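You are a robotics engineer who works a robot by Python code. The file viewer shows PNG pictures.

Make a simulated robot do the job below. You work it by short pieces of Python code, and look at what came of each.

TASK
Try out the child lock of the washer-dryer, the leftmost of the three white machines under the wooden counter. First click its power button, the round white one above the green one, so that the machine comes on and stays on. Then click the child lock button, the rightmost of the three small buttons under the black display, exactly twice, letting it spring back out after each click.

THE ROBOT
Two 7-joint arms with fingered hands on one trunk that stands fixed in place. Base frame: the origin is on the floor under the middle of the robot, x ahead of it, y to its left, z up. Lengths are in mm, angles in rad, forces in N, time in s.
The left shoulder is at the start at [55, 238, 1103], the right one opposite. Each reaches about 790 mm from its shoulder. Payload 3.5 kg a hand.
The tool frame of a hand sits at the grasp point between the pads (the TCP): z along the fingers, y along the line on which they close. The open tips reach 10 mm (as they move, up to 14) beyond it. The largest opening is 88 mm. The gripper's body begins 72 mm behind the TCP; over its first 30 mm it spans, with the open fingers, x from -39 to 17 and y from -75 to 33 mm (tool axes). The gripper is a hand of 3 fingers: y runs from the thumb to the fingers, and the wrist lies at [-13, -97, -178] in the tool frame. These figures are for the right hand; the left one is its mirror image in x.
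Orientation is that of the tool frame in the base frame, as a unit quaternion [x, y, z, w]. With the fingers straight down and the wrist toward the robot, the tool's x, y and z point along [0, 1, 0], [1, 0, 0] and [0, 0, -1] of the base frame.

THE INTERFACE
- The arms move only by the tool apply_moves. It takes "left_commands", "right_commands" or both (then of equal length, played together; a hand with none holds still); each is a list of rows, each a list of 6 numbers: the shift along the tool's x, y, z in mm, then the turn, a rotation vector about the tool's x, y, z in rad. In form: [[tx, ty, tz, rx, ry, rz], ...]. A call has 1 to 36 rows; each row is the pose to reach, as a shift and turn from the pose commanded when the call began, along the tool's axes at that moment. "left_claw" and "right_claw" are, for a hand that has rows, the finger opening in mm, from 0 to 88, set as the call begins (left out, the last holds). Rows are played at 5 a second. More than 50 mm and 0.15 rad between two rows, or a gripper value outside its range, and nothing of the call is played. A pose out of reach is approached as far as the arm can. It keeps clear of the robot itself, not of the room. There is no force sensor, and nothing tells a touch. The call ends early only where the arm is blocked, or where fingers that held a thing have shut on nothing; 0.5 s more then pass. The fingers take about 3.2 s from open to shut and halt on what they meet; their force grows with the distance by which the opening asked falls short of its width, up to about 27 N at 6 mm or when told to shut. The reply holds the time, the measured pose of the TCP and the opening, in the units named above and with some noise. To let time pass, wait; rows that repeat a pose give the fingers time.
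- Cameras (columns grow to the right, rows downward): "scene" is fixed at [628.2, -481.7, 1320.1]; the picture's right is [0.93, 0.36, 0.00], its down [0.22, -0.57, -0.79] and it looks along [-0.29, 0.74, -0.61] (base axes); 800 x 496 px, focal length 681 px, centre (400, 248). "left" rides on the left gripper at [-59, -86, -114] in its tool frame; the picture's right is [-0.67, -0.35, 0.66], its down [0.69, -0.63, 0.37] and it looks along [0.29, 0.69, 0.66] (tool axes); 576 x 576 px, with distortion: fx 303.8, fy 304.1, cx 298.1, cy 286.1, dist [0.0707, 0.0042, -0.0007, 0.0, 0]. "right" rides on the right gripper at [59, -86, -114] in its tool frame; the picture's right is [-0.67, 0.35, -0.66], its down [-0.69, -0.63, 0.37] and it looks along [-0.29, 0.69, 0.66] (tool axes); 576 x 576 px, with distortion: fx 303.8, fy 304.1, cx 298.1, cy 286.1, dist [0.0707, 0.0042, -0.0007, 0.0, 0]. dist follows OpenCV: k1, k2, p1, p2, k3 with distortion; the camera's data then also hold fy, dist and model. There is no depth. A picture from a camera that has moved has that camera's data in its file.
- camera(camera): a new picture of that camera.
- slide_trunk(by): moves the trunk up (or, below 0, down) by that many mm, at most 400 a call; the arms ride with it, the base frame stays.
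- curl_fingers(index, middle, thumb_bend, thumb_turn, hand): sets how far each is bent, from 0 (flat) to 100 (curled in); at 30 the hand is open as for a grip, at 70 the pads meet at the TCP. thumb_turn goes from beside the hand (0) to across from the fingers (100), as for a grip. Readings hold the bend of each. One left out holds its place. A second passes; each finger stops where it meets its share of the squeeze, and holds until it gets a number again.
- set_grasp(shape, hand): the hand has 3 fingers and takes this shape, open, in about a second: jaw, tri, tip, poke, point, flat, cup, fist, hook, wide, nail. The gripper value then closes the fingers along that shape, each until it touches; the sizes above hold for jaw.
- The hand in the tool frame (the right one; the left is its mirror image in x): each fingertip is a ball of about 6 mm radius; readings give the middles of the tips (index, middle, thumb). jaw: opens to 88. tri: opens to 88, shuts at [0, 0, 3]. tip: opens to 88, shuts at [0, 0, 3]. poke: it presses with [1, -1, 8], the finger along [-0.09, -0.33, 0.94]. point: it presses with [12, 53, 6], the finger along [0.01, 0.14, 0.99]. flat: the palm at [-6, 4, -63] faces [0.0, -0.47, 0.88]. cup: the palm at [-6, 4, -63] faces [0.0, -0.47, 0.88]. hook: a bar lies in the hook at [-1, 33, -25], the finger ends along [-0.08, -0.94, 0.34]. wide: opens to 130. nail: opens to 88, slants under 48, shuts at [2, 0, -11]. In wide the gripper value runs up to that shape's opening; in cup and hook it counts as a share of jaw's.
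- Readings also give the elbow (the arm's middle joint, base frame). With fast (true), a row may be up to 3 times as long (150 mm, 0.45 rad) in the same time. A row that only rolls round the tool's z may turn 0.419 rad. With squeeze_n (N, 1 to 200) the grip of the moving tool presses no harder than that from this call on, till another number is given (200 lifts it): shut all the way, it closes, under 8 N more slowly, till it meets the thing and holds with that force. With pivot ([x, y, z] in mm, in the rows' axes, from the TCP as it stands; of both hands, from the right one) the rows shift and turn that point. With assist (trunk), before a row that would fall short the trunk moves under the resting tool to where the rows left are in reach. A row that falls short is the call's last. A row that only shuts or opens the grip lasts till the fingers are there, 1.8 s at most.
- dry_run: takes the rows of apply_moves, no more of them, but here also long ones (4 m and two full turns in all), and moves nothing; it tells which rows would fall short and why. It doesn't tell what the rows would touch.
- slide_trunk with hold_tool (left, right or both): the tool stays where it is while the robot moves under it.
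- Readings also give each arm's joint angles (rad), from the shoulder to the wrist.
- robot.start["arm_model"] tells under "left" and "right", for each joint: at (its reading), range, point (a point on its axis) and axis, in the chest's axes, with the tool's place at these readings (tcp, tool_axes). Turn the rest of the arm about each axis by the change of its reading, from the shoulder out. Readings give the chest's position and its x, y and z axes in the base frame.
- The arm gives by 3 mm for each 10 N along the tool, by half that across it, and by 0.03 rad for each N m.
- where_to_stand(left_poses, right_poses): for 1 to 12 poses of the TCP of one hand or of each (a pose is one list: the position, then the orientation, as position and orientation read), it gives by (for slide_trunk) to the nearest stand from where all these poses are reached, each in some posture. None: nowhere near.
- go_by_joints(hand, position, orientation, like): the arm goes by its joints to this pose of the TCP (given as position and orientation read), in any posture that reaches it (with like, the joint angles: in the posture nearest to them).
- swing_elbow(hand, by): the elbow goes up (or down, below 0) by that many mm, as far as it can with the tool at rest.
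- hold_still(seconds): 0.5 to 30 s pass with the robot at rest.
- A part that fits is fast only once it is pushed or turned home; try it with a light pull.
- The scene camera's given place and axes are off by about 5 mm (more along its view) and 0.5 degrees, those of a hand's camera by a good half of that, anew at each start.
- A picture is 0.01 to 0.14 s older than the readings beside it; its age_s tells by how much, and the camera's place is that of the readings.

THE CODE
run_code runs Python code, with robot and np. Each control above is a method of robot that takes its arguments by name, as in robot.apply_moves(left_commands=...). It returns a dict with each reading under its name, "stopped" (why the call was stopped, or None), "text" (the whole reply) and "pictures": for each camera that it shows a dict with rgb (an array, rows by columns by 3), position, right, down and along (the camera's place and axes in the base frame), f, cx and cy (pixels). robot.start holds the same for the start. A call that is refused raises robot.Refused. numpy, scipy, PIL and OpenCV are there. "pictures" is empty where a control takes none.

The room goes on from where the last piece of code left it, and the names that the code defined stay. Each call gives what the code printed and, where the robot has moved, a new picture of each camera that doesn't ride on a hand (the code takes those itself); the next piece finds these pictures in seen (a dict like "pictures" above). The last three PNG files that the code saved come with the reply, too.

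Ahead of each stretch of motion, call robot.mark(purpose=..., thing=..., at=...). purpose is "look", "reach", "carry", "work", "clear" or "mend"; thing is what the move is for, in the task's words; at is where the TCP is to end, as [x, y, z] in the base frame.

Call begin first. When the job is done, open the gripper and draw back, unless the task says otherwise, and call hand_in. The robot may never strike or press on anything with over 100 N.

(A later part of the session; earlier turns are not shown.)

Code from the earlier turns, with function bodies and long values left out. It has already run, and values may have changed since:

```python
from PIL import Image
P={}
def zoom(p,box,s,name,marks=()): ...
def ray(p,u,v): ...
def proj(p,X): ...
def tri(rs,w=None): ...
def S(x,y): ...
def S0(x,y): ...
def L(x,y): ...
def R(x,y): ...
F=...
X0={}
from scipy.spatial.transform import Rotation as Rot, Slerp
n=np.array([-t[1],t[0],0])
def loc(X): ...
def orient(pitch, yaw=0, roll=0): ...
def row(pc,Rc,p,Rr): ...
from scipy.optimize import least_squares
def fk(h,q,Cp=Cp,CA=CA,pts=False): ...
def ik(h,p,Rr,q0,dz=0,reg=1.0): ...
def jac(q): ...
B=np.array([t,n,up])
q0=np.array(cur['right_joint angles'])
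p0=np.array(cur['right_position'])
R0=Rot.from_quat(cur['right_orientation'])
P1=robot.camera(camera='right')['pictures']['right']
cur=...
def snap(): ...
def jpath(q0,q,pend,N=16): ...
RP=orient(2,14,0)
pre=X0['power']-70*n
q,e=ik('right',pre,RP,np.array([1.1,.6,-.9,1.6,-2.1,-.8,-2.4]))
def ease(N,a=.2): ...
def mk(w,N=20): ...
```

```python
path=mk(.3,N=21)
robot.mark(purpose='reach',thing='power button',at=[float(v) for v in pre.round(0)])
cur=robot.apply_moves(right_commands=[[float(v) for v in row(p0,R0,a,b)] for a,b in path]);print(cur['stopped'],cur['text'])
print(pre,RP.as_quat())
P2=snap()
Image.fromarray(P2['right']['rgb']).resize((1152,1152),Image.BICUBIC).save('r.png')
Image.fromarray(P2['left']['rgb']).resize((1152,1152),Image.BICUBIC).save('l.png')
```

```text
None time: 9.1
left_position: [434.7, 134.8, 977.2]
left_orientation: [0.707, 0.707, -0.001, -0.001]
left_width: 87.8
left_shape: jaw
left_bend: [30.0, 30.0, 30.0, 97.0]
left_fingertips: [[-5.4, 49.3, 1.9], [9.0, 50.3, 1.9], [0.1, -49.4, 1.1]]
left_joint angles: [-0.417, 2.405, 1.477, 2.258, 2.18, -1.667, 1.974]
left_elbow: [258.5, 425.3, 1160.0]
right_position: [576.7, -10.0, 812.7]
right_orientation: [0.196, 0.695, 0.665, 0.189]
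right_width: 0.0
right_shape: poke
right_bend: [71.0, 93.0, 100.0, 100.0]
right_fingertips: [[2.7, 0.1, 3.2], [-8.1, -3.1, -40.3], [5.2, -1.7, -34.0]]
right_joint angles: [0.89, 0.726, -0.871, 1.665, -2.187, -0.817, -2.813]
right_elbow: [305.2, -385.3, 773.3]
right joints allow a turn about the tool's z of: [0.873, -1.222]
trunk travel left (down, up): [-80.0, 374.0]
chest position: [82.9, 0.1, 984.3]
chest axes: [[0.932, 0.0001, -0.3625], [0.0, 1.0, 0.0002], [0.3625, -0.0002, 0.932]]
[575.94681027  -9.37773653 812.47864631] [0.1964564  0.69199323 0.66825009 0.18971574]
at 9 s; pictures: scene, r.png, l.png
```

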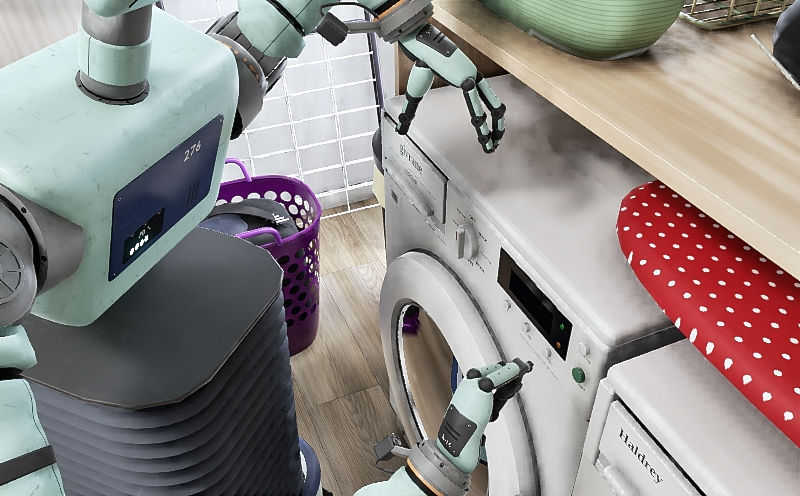

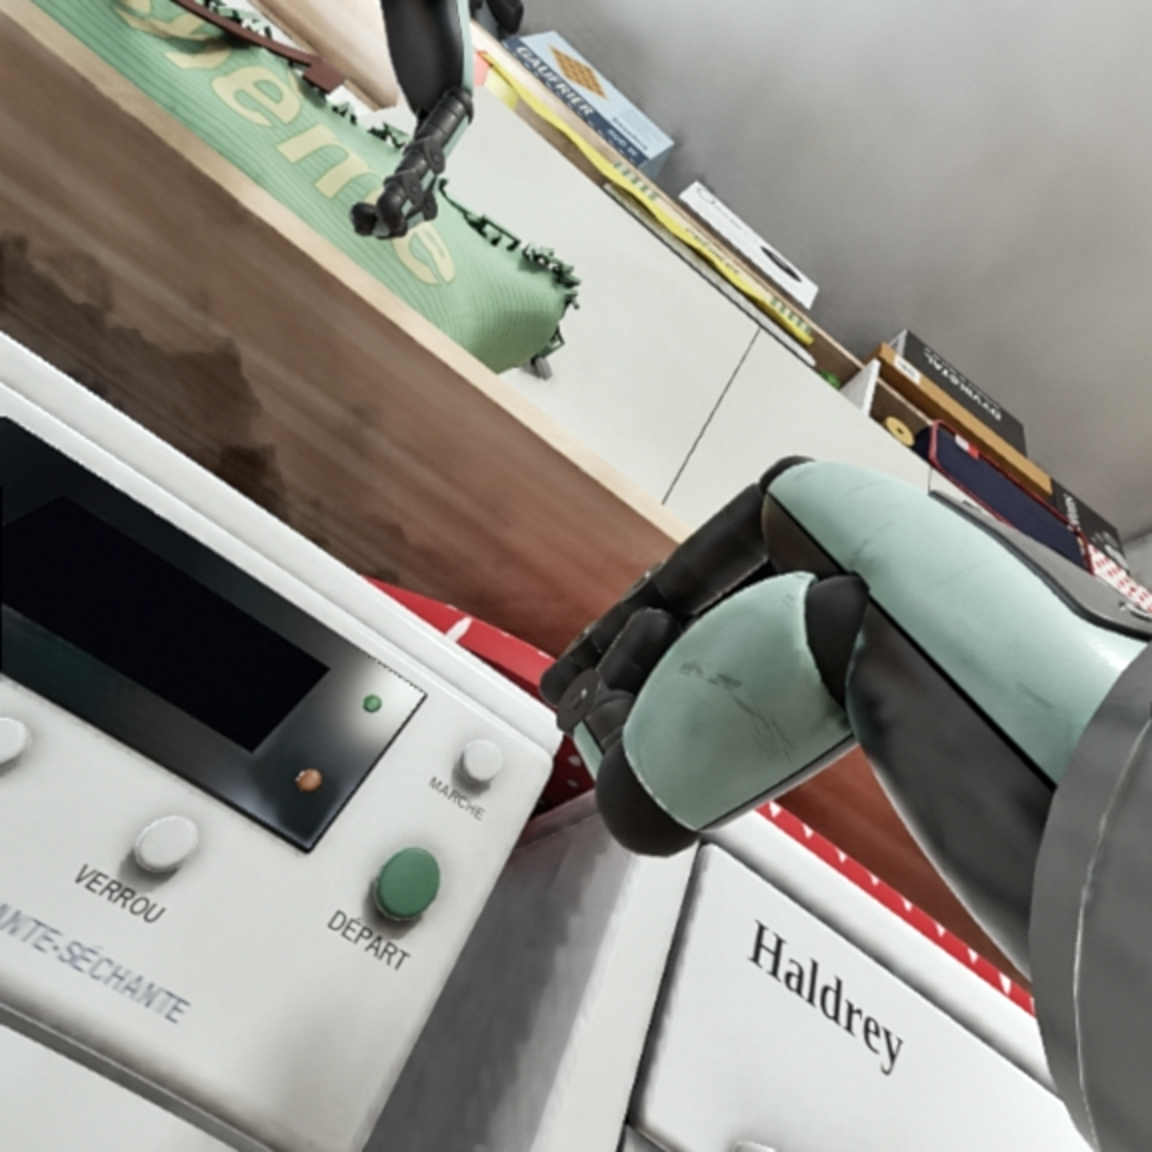

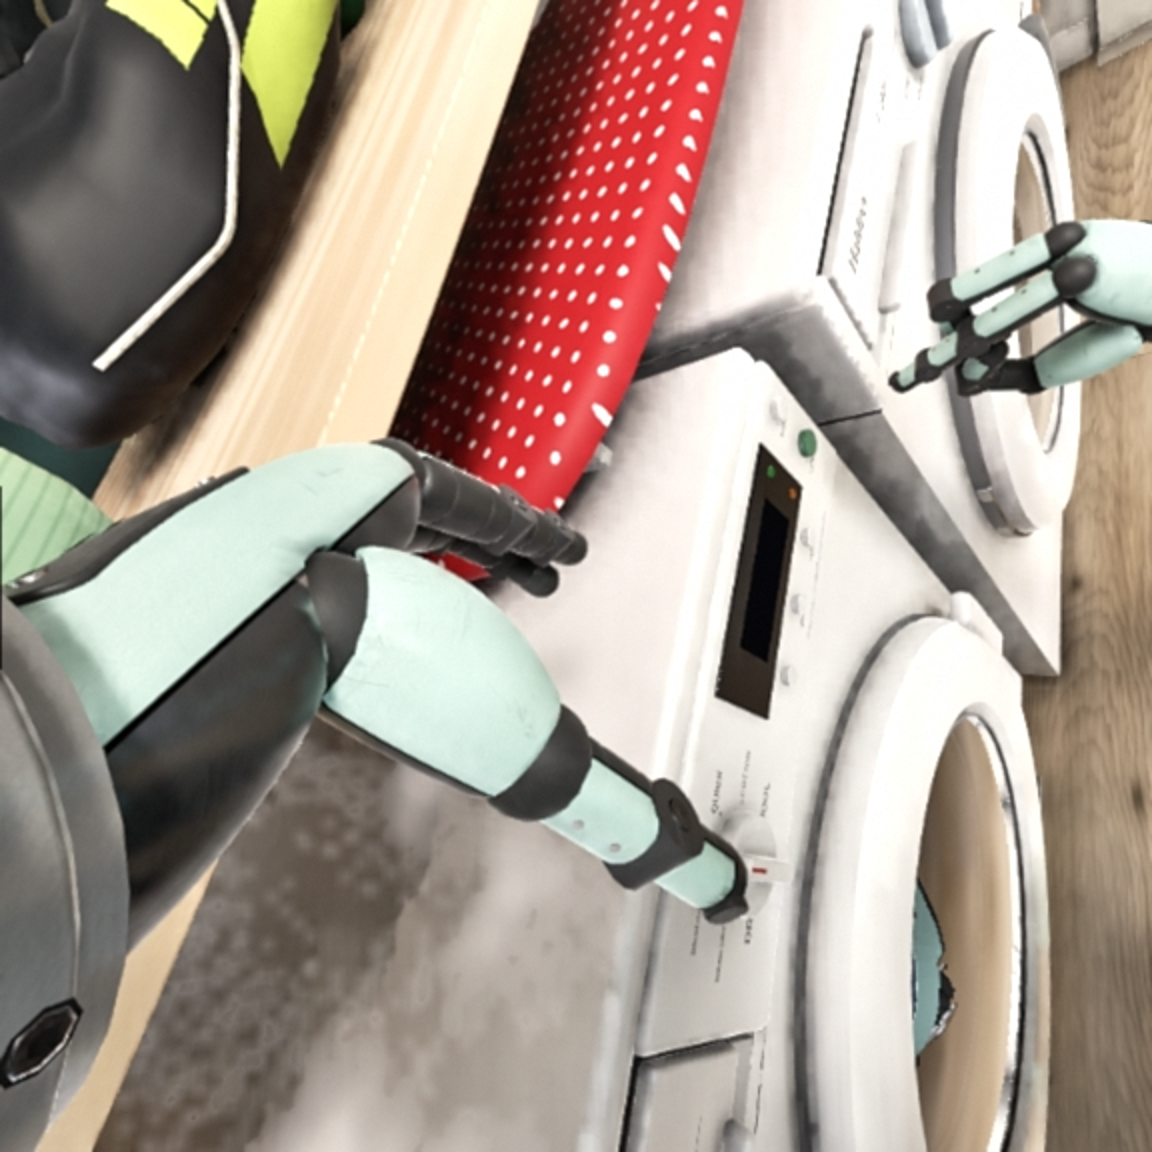

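```python
def tipw(r,i=0,h='right'): return np.array(r[h+'_position'])+Rot.from_quat(r[h+'_orientation']).apply(r[h+'_fingertips'][i])
cur2=cur;T2=tipw(cur);print(T2,loc(T2))
zoom(P2['scene'],(500,325,600,395),11,'s.png',[proj(P2['scene'],X) for X in [T2,X0['power'],X0['lock']]])
zoom(P2['left'],(370,170,480,280),10,'l.png',[proj(P2['left'],X) for X in [T2,X0['power'],X0['lock']]])
zoom(P2['right'],(50,310,300,480),5,'r.png',[proj(P2['right'],X) for X in [T2]+list(X0.values())])
```

```text
[576.07856896  -5.85852538 812.65515131] [ -2.4 -67.4   0.2]
at 9 s; pictures: s.png, l.png, r.png
```

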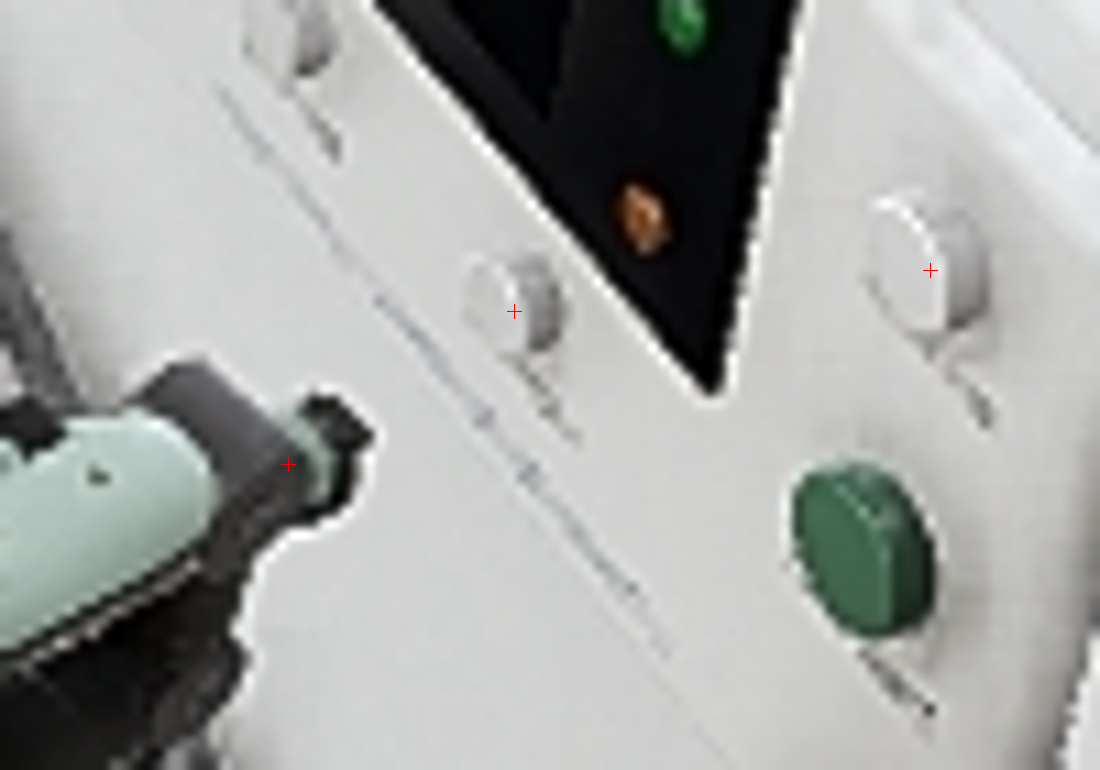

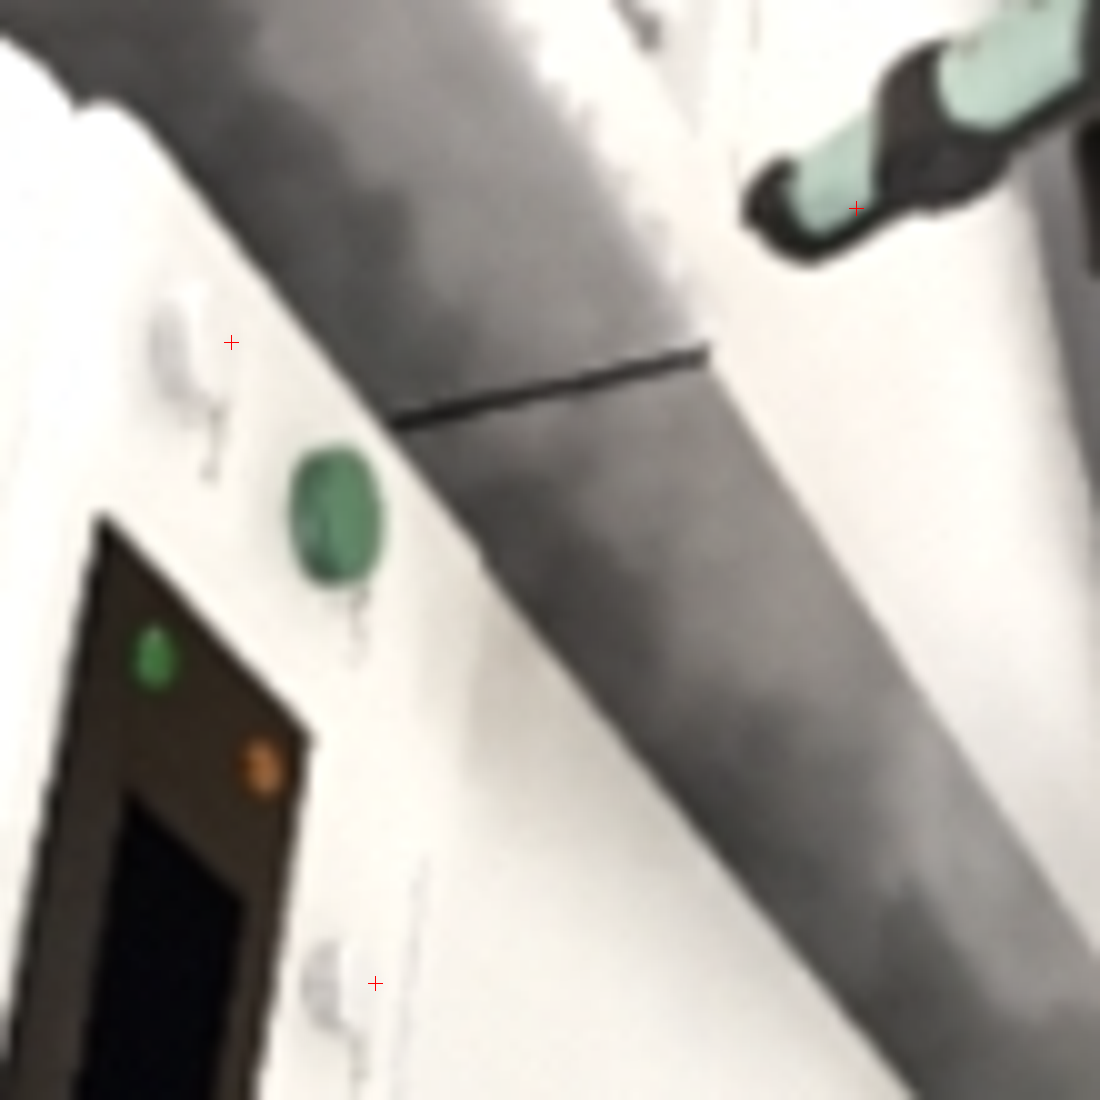

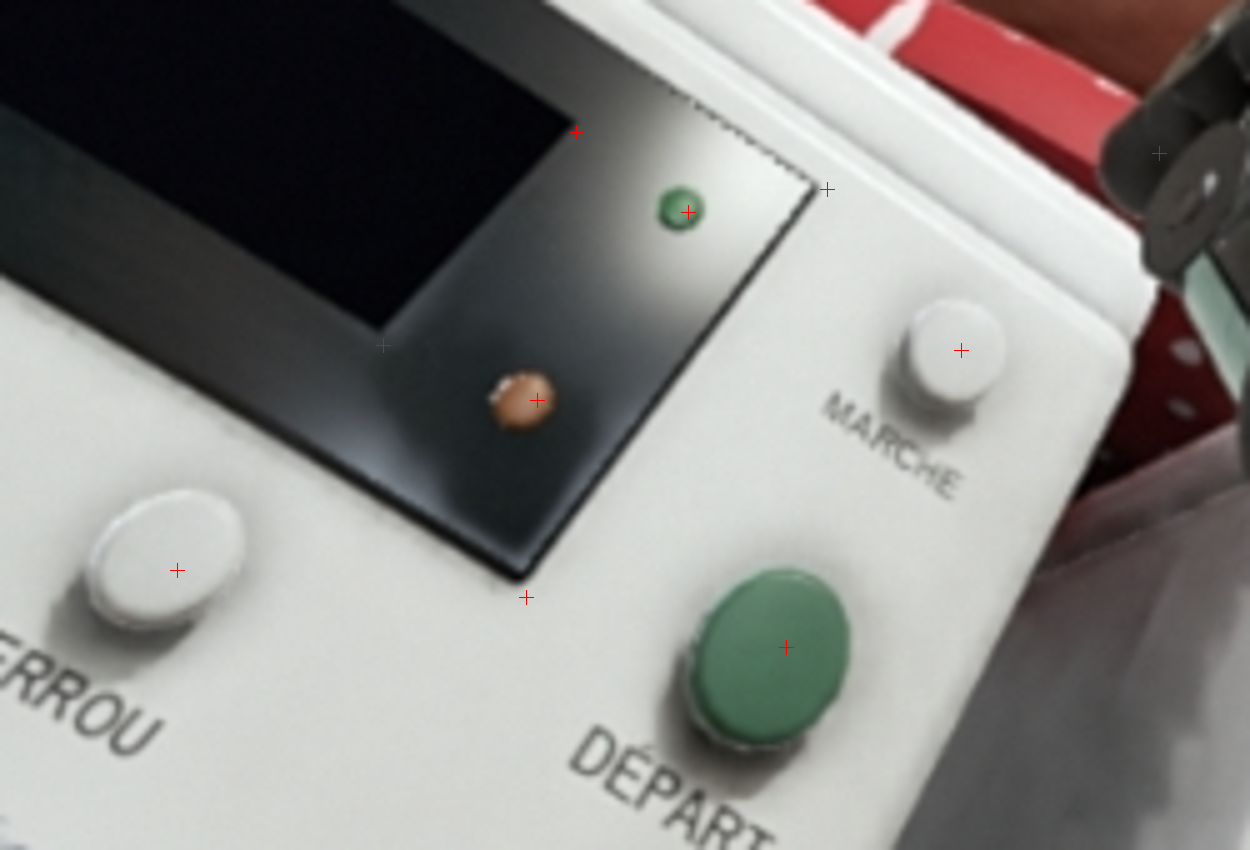

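```python
zoom(P1,(0,70,150,170),8,'r1.png')
```

```text
at 9 s; pictures: r1.png
```

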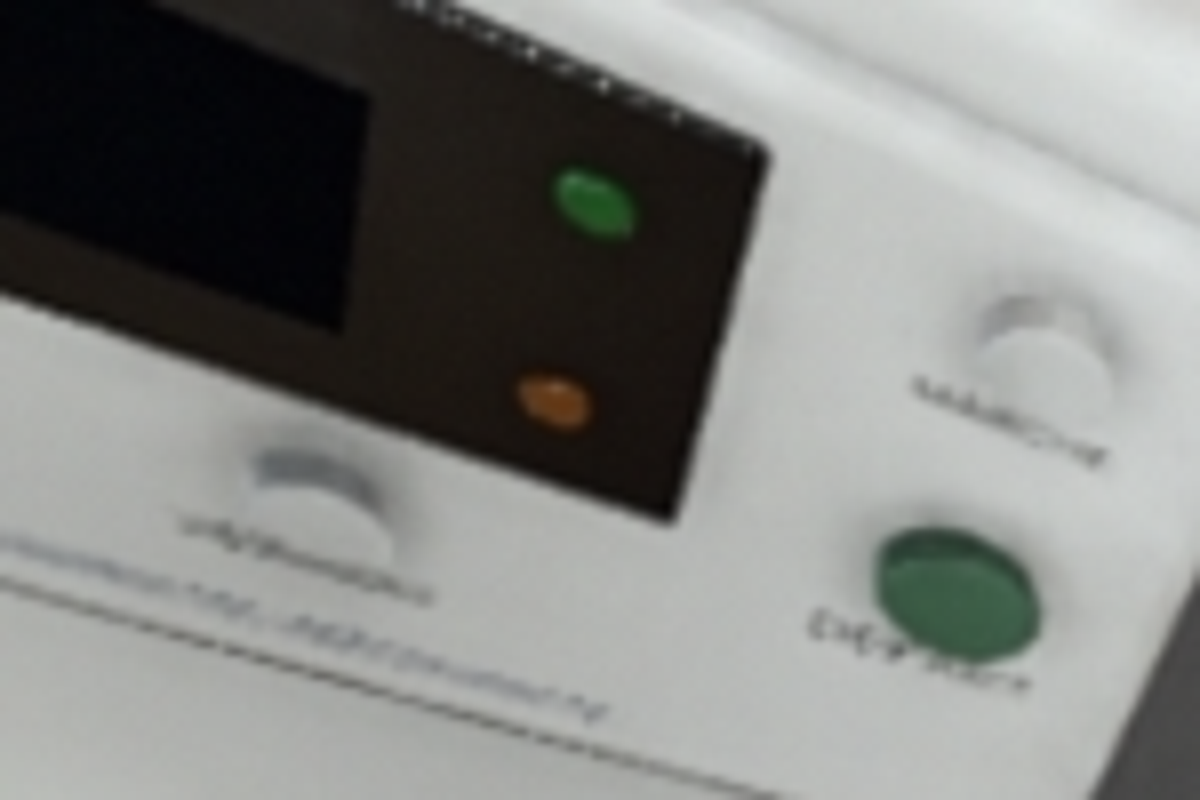

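```python
def Z(box,s): return lambda x,y:(box[0]+x/s-.5,box[1]+y/s-.5)
R1=Z((0,70),8);R2=Z((50,310),5);S2=Z((500,325),11);L2=Z((370,170),10)
OBS=[]  # cam, view name, pic, feature, uv
for k,f in F.items():
    for c,uv in f.items(): OBS.append((c,c+'0',P[c],k,uv))
for k,uv in dict(gled=R1(595,204),oled=R1(556,401),dTR=R1(773,150),dBR=R1(676,527),iTR=R1(372,97),iBR=R1(342,335),power=R1(1047,376),green=R1(958,610),lock=R1(322,528)).items(): OBS.append(('right','right1',P1,k,uv))
for k,uv in dict(gled=R2(681,209),oled=R2(523,401),dTR=R2(818,186),dBR=R2(521,582),iTR=R2(577,123),iBR=R2(380,332),power=R2(957,349),green=R2(773,655),lock=R2(167,555)).items(): OBS.append(('right','right2',P2['right'],k,uv))
KN=[('scene','scene0',P2['scene'],T2,S2(308,456)),('left','left0',P2['left'],T2,L2(815,203)),('right','right2',P2['right'],T2,R2(1158,155))]
def adj(p,x):
    A=np.array([p['right'],p['down'],p['along']]).T
    A2=A@Rot.from_rotvec(x[3:6]).as_matrix();q=dict(p)
    q.update(position=p['position']+A@x[:3],right=A2[:,0],down=A2[:,1],along=A2[:,2]);return q
def bundle():
    names=list(X0);views=sorted({o[1] for o in OBS});cams=['scene','left','right']
    sc={'scene':[5,5,8,.009,.009,.009],'left':[3,3,4,.005,.005,.005],'right':[3,3,4,.005,.005,.005]};sv=np.array([.4,.4,.4,.0015,.0015,.0015])
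    def un(x):
        C={c:x[6*i:6*i+6]*sc[c] for i,c in enumerate(cams)};V={v:x[18+6*i:24+6*i]*sv for i,v in enumerate(views)};o=18+6*len(views)
        return C,V,{k:X0[k]+x[o+3*i:o+3*i+3] for i,k in enumerate(names)},o
    def f(x):
        C,V,X,o=un(x);r=[x[:o]]
        for c,v,p,k,uv in OBS: r.append((proj(adj(p,C[c]+V[v]),X[k])-uv)/.5)
        for c,v,p,Xk,uv in KN: r.append((proj(adj(p,C[c]+V[v]),Xk)-uv)/(1.5 if c=='right' else .9))
        return np.concatenate(r)
    s=least_squares(f,np.zeros(18+6*len(views)+3*len(names)));C,V,X,o=un(s.x)
    cov=np.linalg.inv(s.jac.T@s.jac)
    print('cost',s.cost,{c:v.round(3) for c,v in C.items()})
    for i,k in enumerate(names): print(k,X[k].round(1),loc(X[k]),np.sqrt(np.diag(B@cov[o+3*i:o+3*i+3,o+3*i:o+3*i+3]@B.T)).round(1))
    return C,X
C,X1=bundle()
```

```text
cost 19.35105698311712 {'scene': array([-9.410e-01, -6.830e-01, -8.531e+00,  1.000e-03, -2.000e-03,
        4.000e-03]), 'left': array([ 2.485e+00,  9.030e-01, -6.330e-01, -1.000e-03,  4.000e-03,
       -3.000e-03]), 'right': array([ 0.699,  0.008, -1.473,  0.002, -0.006, -0.002])}
gled [597.5  69.1 807.3] [-41.1   0.2  -5.1] [0.6 0.7 0.7]
oled [597.4  69.1 779.5] [-41.2   0.1 -33. ] [0.6 0.8 0.7]
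dTR [608.2  61.8 821. ] [-28.4   2.8   8.6] [0.6 0.7 0.7]
dBR [607.6  61.7 765. ] [-28.7   2.3 -47.5] [0.6 0.8 0.8]
dTL [503.5 167.1 820.5] [-176.9    1.4    8. ] [1.3 1.3 1.5]
dBL [502.4 166.5 765.2] [-177.2    0.3  -47.3] [1.3 1.3 1.7]
iTR [585.5  81.2 809.1] [-58.2   0.1  -3.4] [0.6 0.7 0.7]
iBR [585.5  81.4 777.7] [-58.3   0.2 -34.8] [0.6 0.8 0.7]
power [624.2  39.5 811.3] [-1.3 -1.3 -1.2] [0.6 0.7 0.7]
green [624.   39.4 771.1] [ -1.3  -1.5 -41.3] [0.6 0.8 0.8]
lock [584.   79.7 751.4] [-58.1  -2.  -61.1] [0.6 0.8 0.8]
b2 [552.9 112.  751.5] [-103.    -1.7  -61. ] [1.  1.  1.3]
b1 [521.5 143.9 751.3] [-147.7   -2.   -61.2] [1.2 1.2 1.5]
at 9 s; pictures: none, as the robot has not moved
```

```python
def tipmove(pts):
    """move so that the index tip's centre goes through pts, orientation kept"""
    global cur
    T=tipw(cur);Rc=Rot.from_quat(cur['right_orientation'])
    rows=[[float(v) for v in Rc.inv().apply(np.array(p)-T)]+[0.,0.,0.] for p in pts]
    cur=robot.apply_moves(right_commands=rows);return cur
def tcp_for(T): return [float(v) for v in (T-(tipw(cur)-np.array(cur['right_position']))).round(1)]
def show(k): print(cur['stopped'],cur['time'],cur['right_position'],cur['right_orientation'],cur['right_fingertips'][0],cur['right_bend'],'tip rel',(B@(tipw(cur)-X1[k])).round(1),cur['right_joint angles'])
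def views(Q,marks=()):
    zoom(Q['scene'],(490,270,620,400),8,'s.png',[proj(adj(Q['scene'],C['scene']),X) for X in marks])
    zoom(Q['left'],(345,180,475,330),7,'l.png',[proj(adj(Q['left'],C['left']),X) for X in marks])
    zoom(Q['right'],(0,160,400,520),3,'r.png',[proj(adj(Q['right'],C['right']),X) for X in marks])
g=X1['power']-16*n;T=tipw(cur)
robot.mark(purpose='reach',thing='power button',at=tcp_for(g))
tipmove([T+s*(g-T) for s in ease(5,.35)]);show('power')
P3=snap();cur3=cur;views(P3,[tipw(cur),X1['power'],X1['lock']])
```

```text
None 10.4 [612.1, 24.2, 812.1] [0.197, 0.695, 0.665, 0.19] [2.7, 0.1, 3.2] [71.0, 93.0, 100.0, 100.0] tip rel [ -0.9 -16.9   0.7] [1.011, 0.609, -0.902, 1.475, -2.203, -0.836, -2.761]
at 10 s; pictures: scene, s.png, l.png, r.png
```

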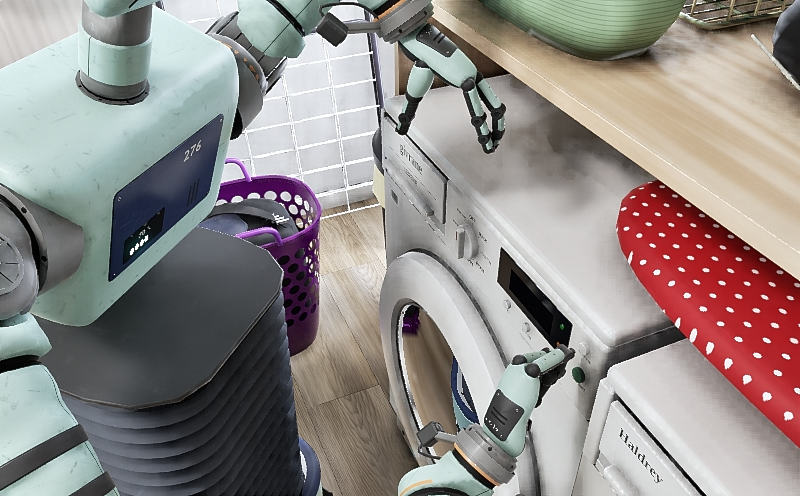

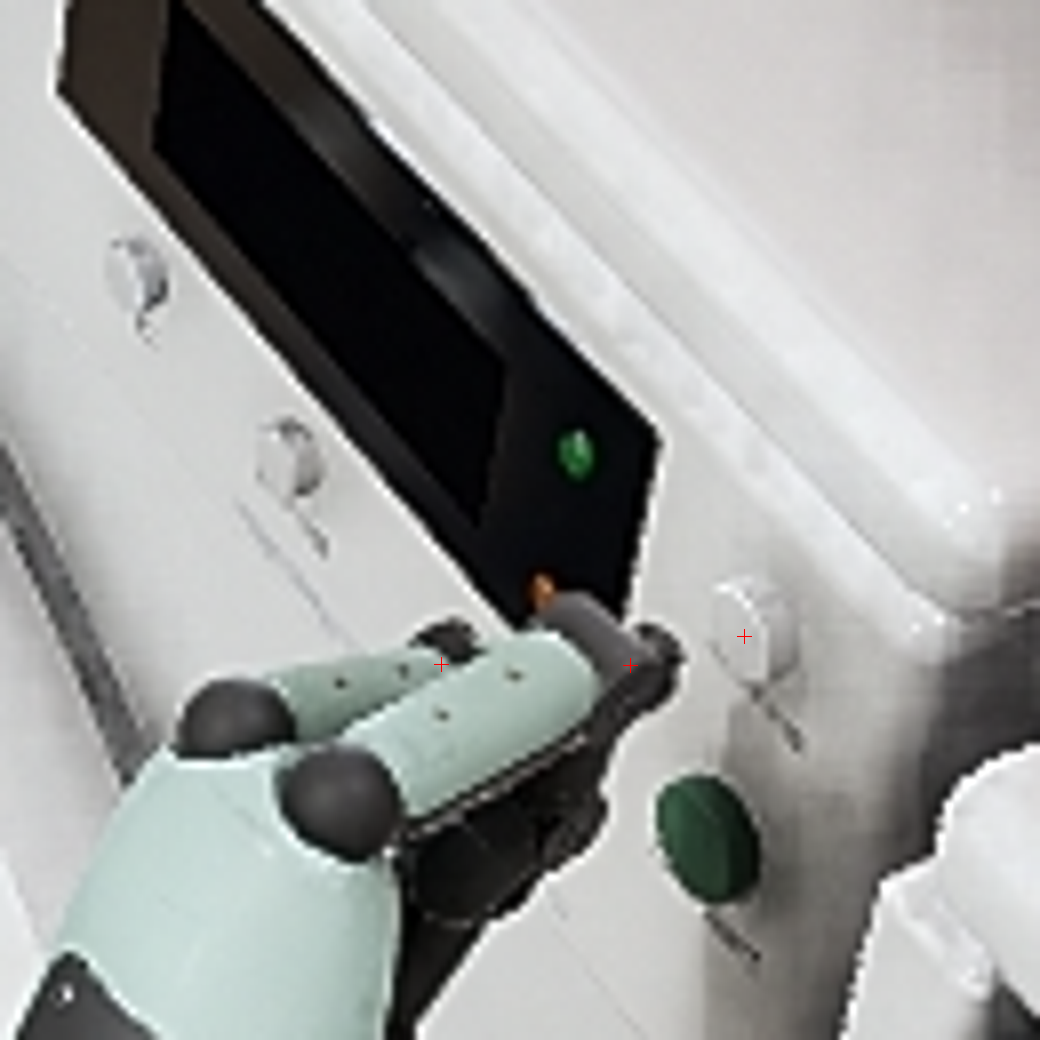

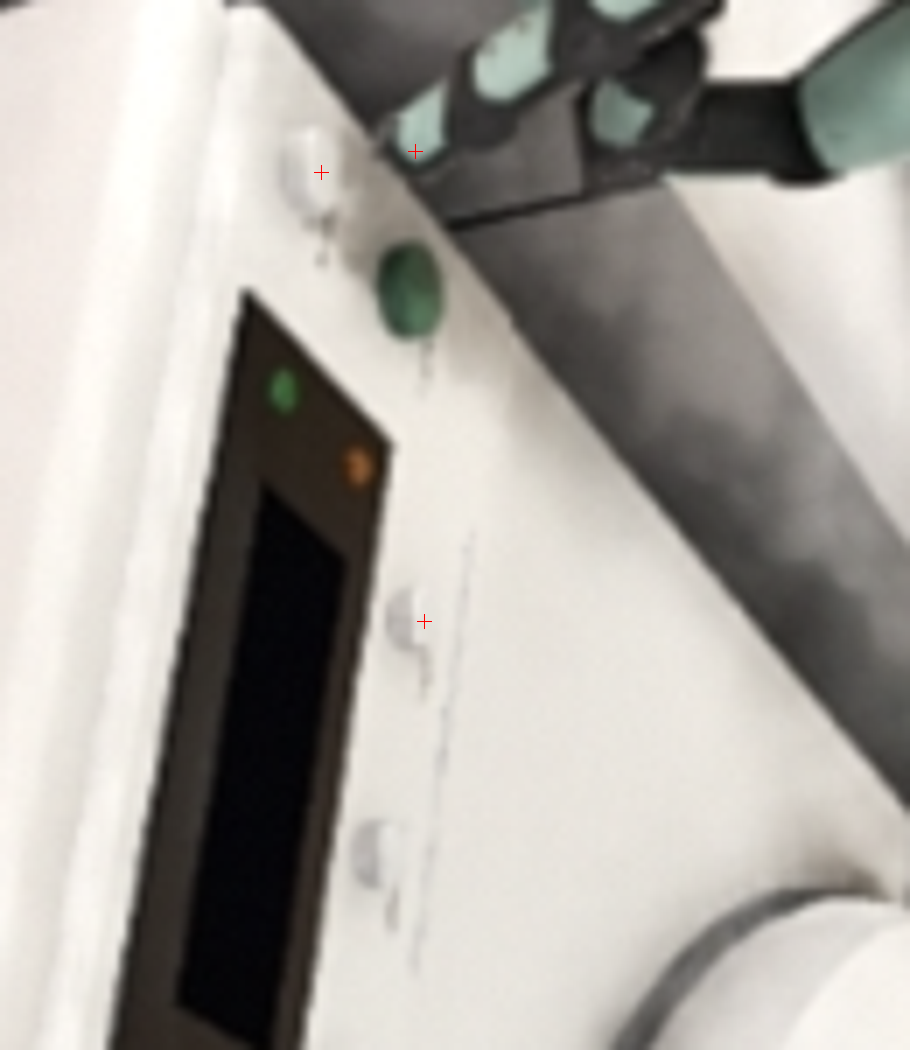

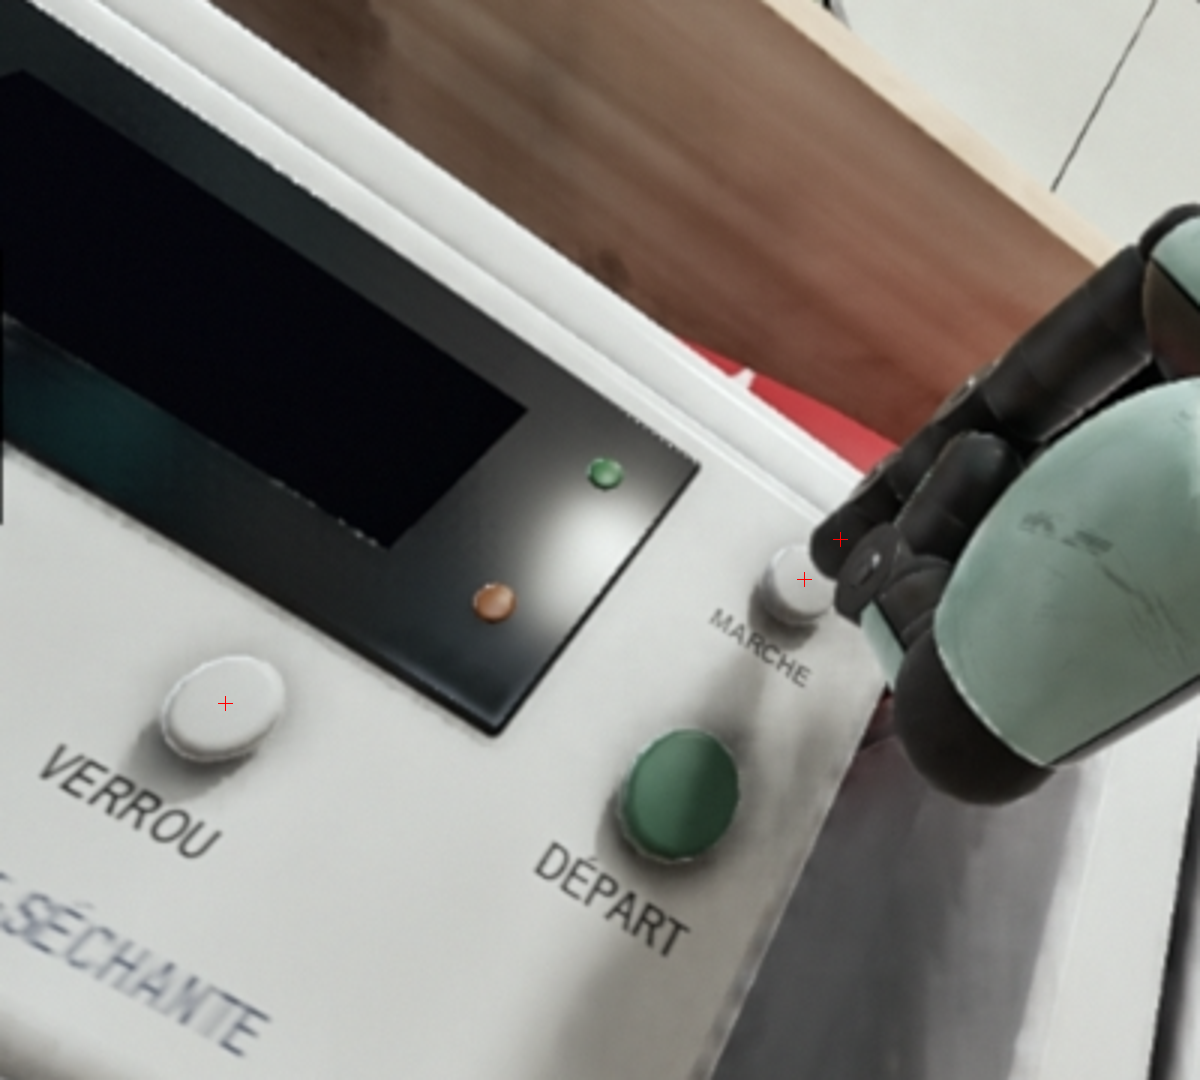

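```python
robot.mark(purpose='work',thing='power button',at=tcp_for(X1['power']-1*n))
tipmove([X1['power']+d*n for d in [-12,-7.5,-4,-1]]);show('power')
P4=snap();cur4=cur;views(P4)
```

```text
None 11.7 [622.1, 32.5, 812.1] [0.196, 0.694, 0.666, 0.19] [2.3, -1.0, 1.8] [71.0, 93.0, 100.0, 100.0] tip rel [ 0.9 -5.3 -0.3] [1.044, 0.576, -0.913, 1.408, -2.208, -0.855, -2.737]
at 12 s; pictures: scene, s.png, l.png, r.png
```

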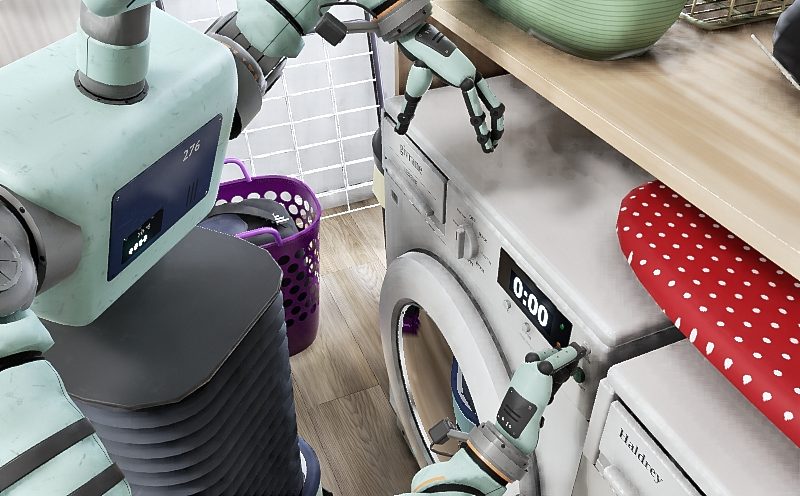

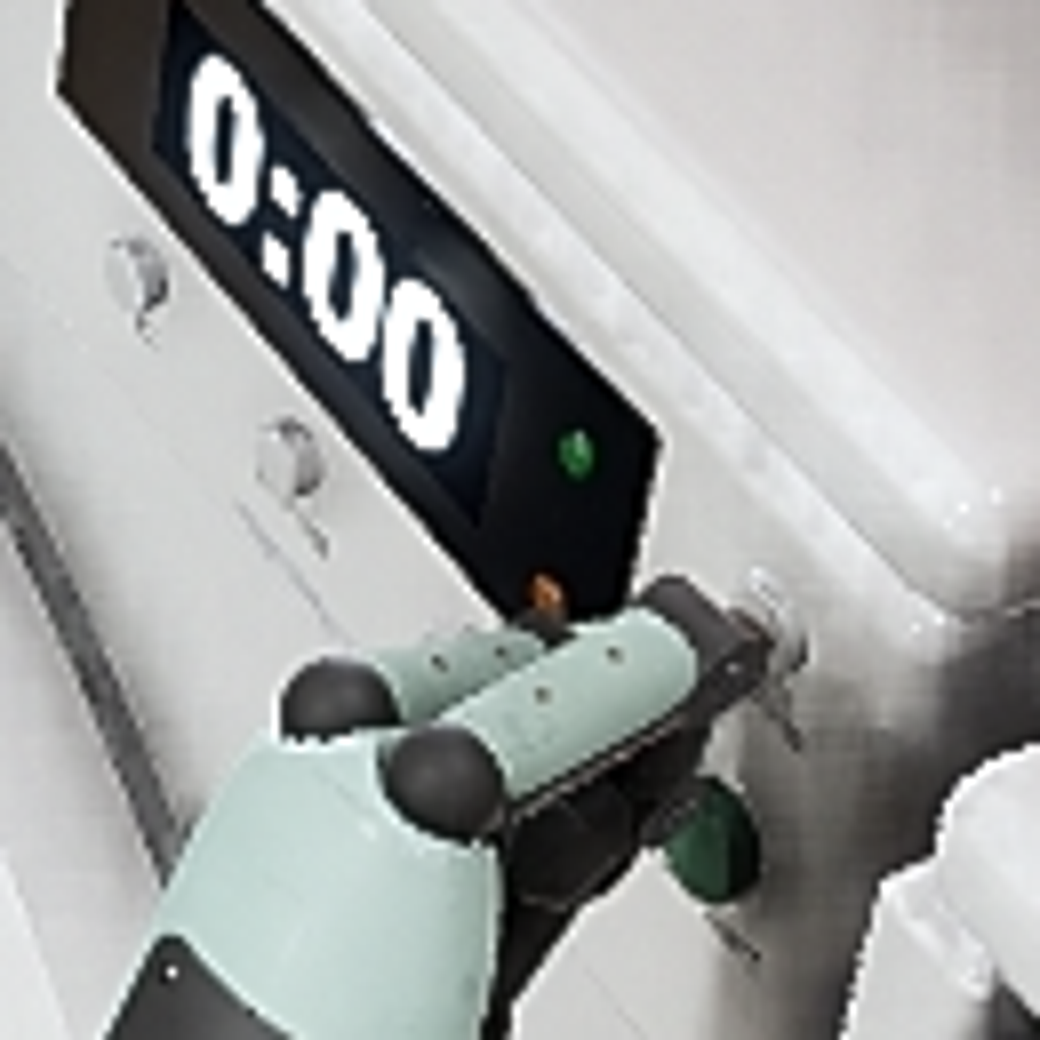

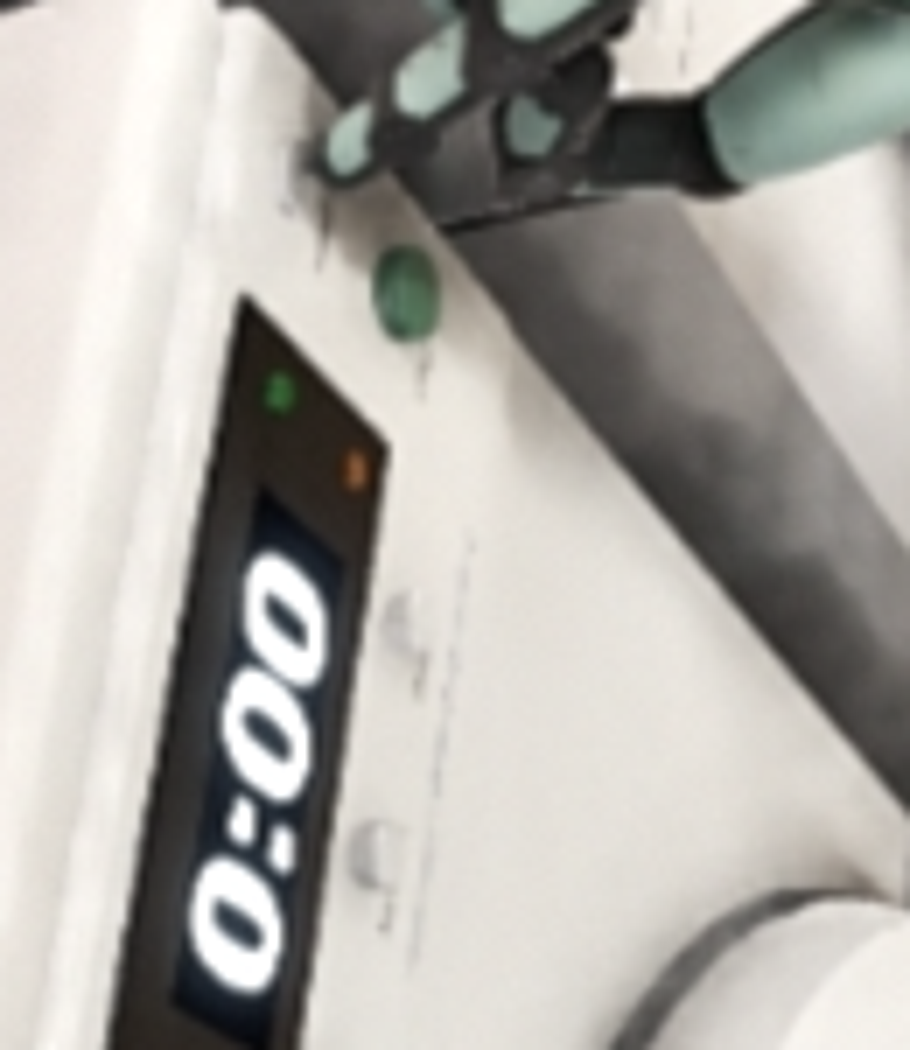

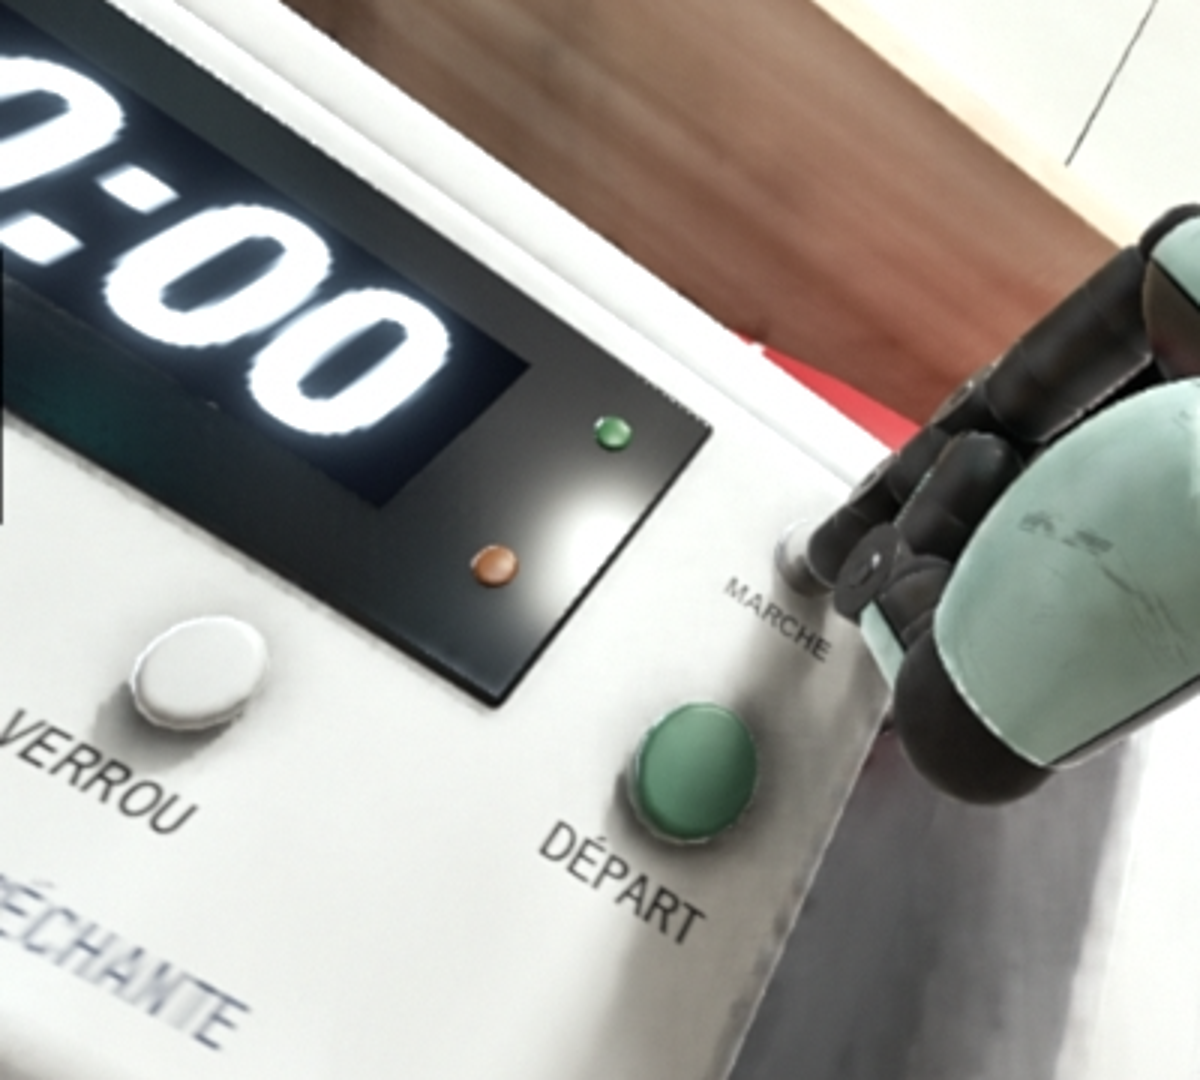

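```python
Tc=X1['power']-1*n   # commanded place of the unloaded tip
Rc=Rot.from_quat(cur3['right_orientation'])
def cmdmove(pts):
    global cur,Tc
    cur=robot.apply_moves(right_commands=[[float(v) for v in Rc.inv().apply(np.array(p)-Tc)]+[0.,0.,0.] for p in pts]);Tc=np.array(pts[-1]);return cur
a,b=X1['power'],X1['lock']
robot.mark(purpose='reach',thing='child lock button',at=tcp_for(b-17*n))
cmdmove([a+s*(b-a)+d*n for s,d in [(0,-8),(0,-17),(.06,-25),(.25,-30),(.5,-31),(.75,-29),(.94,-23),(1,-17)]]);show('lock')
P5=snap();cur5=cur;views(P5,[tipw(cur),X1['power'],X1['lock']])
```

```text
None 13.7 [570.9, 63.5, 748.6] [0.196, 0.693, 0.667, 0.19] [2.3, 1.3, 3.0] [71.0, 93.0, 100.0, 100.0] tip rel [ -0.5 -18.3  -1.6] [0.923, 0.466, -0.963, 1.381, -2.246, -0.944, -2.82]
at 14 s; pictures: scene, s.png, l.png, r.png
```

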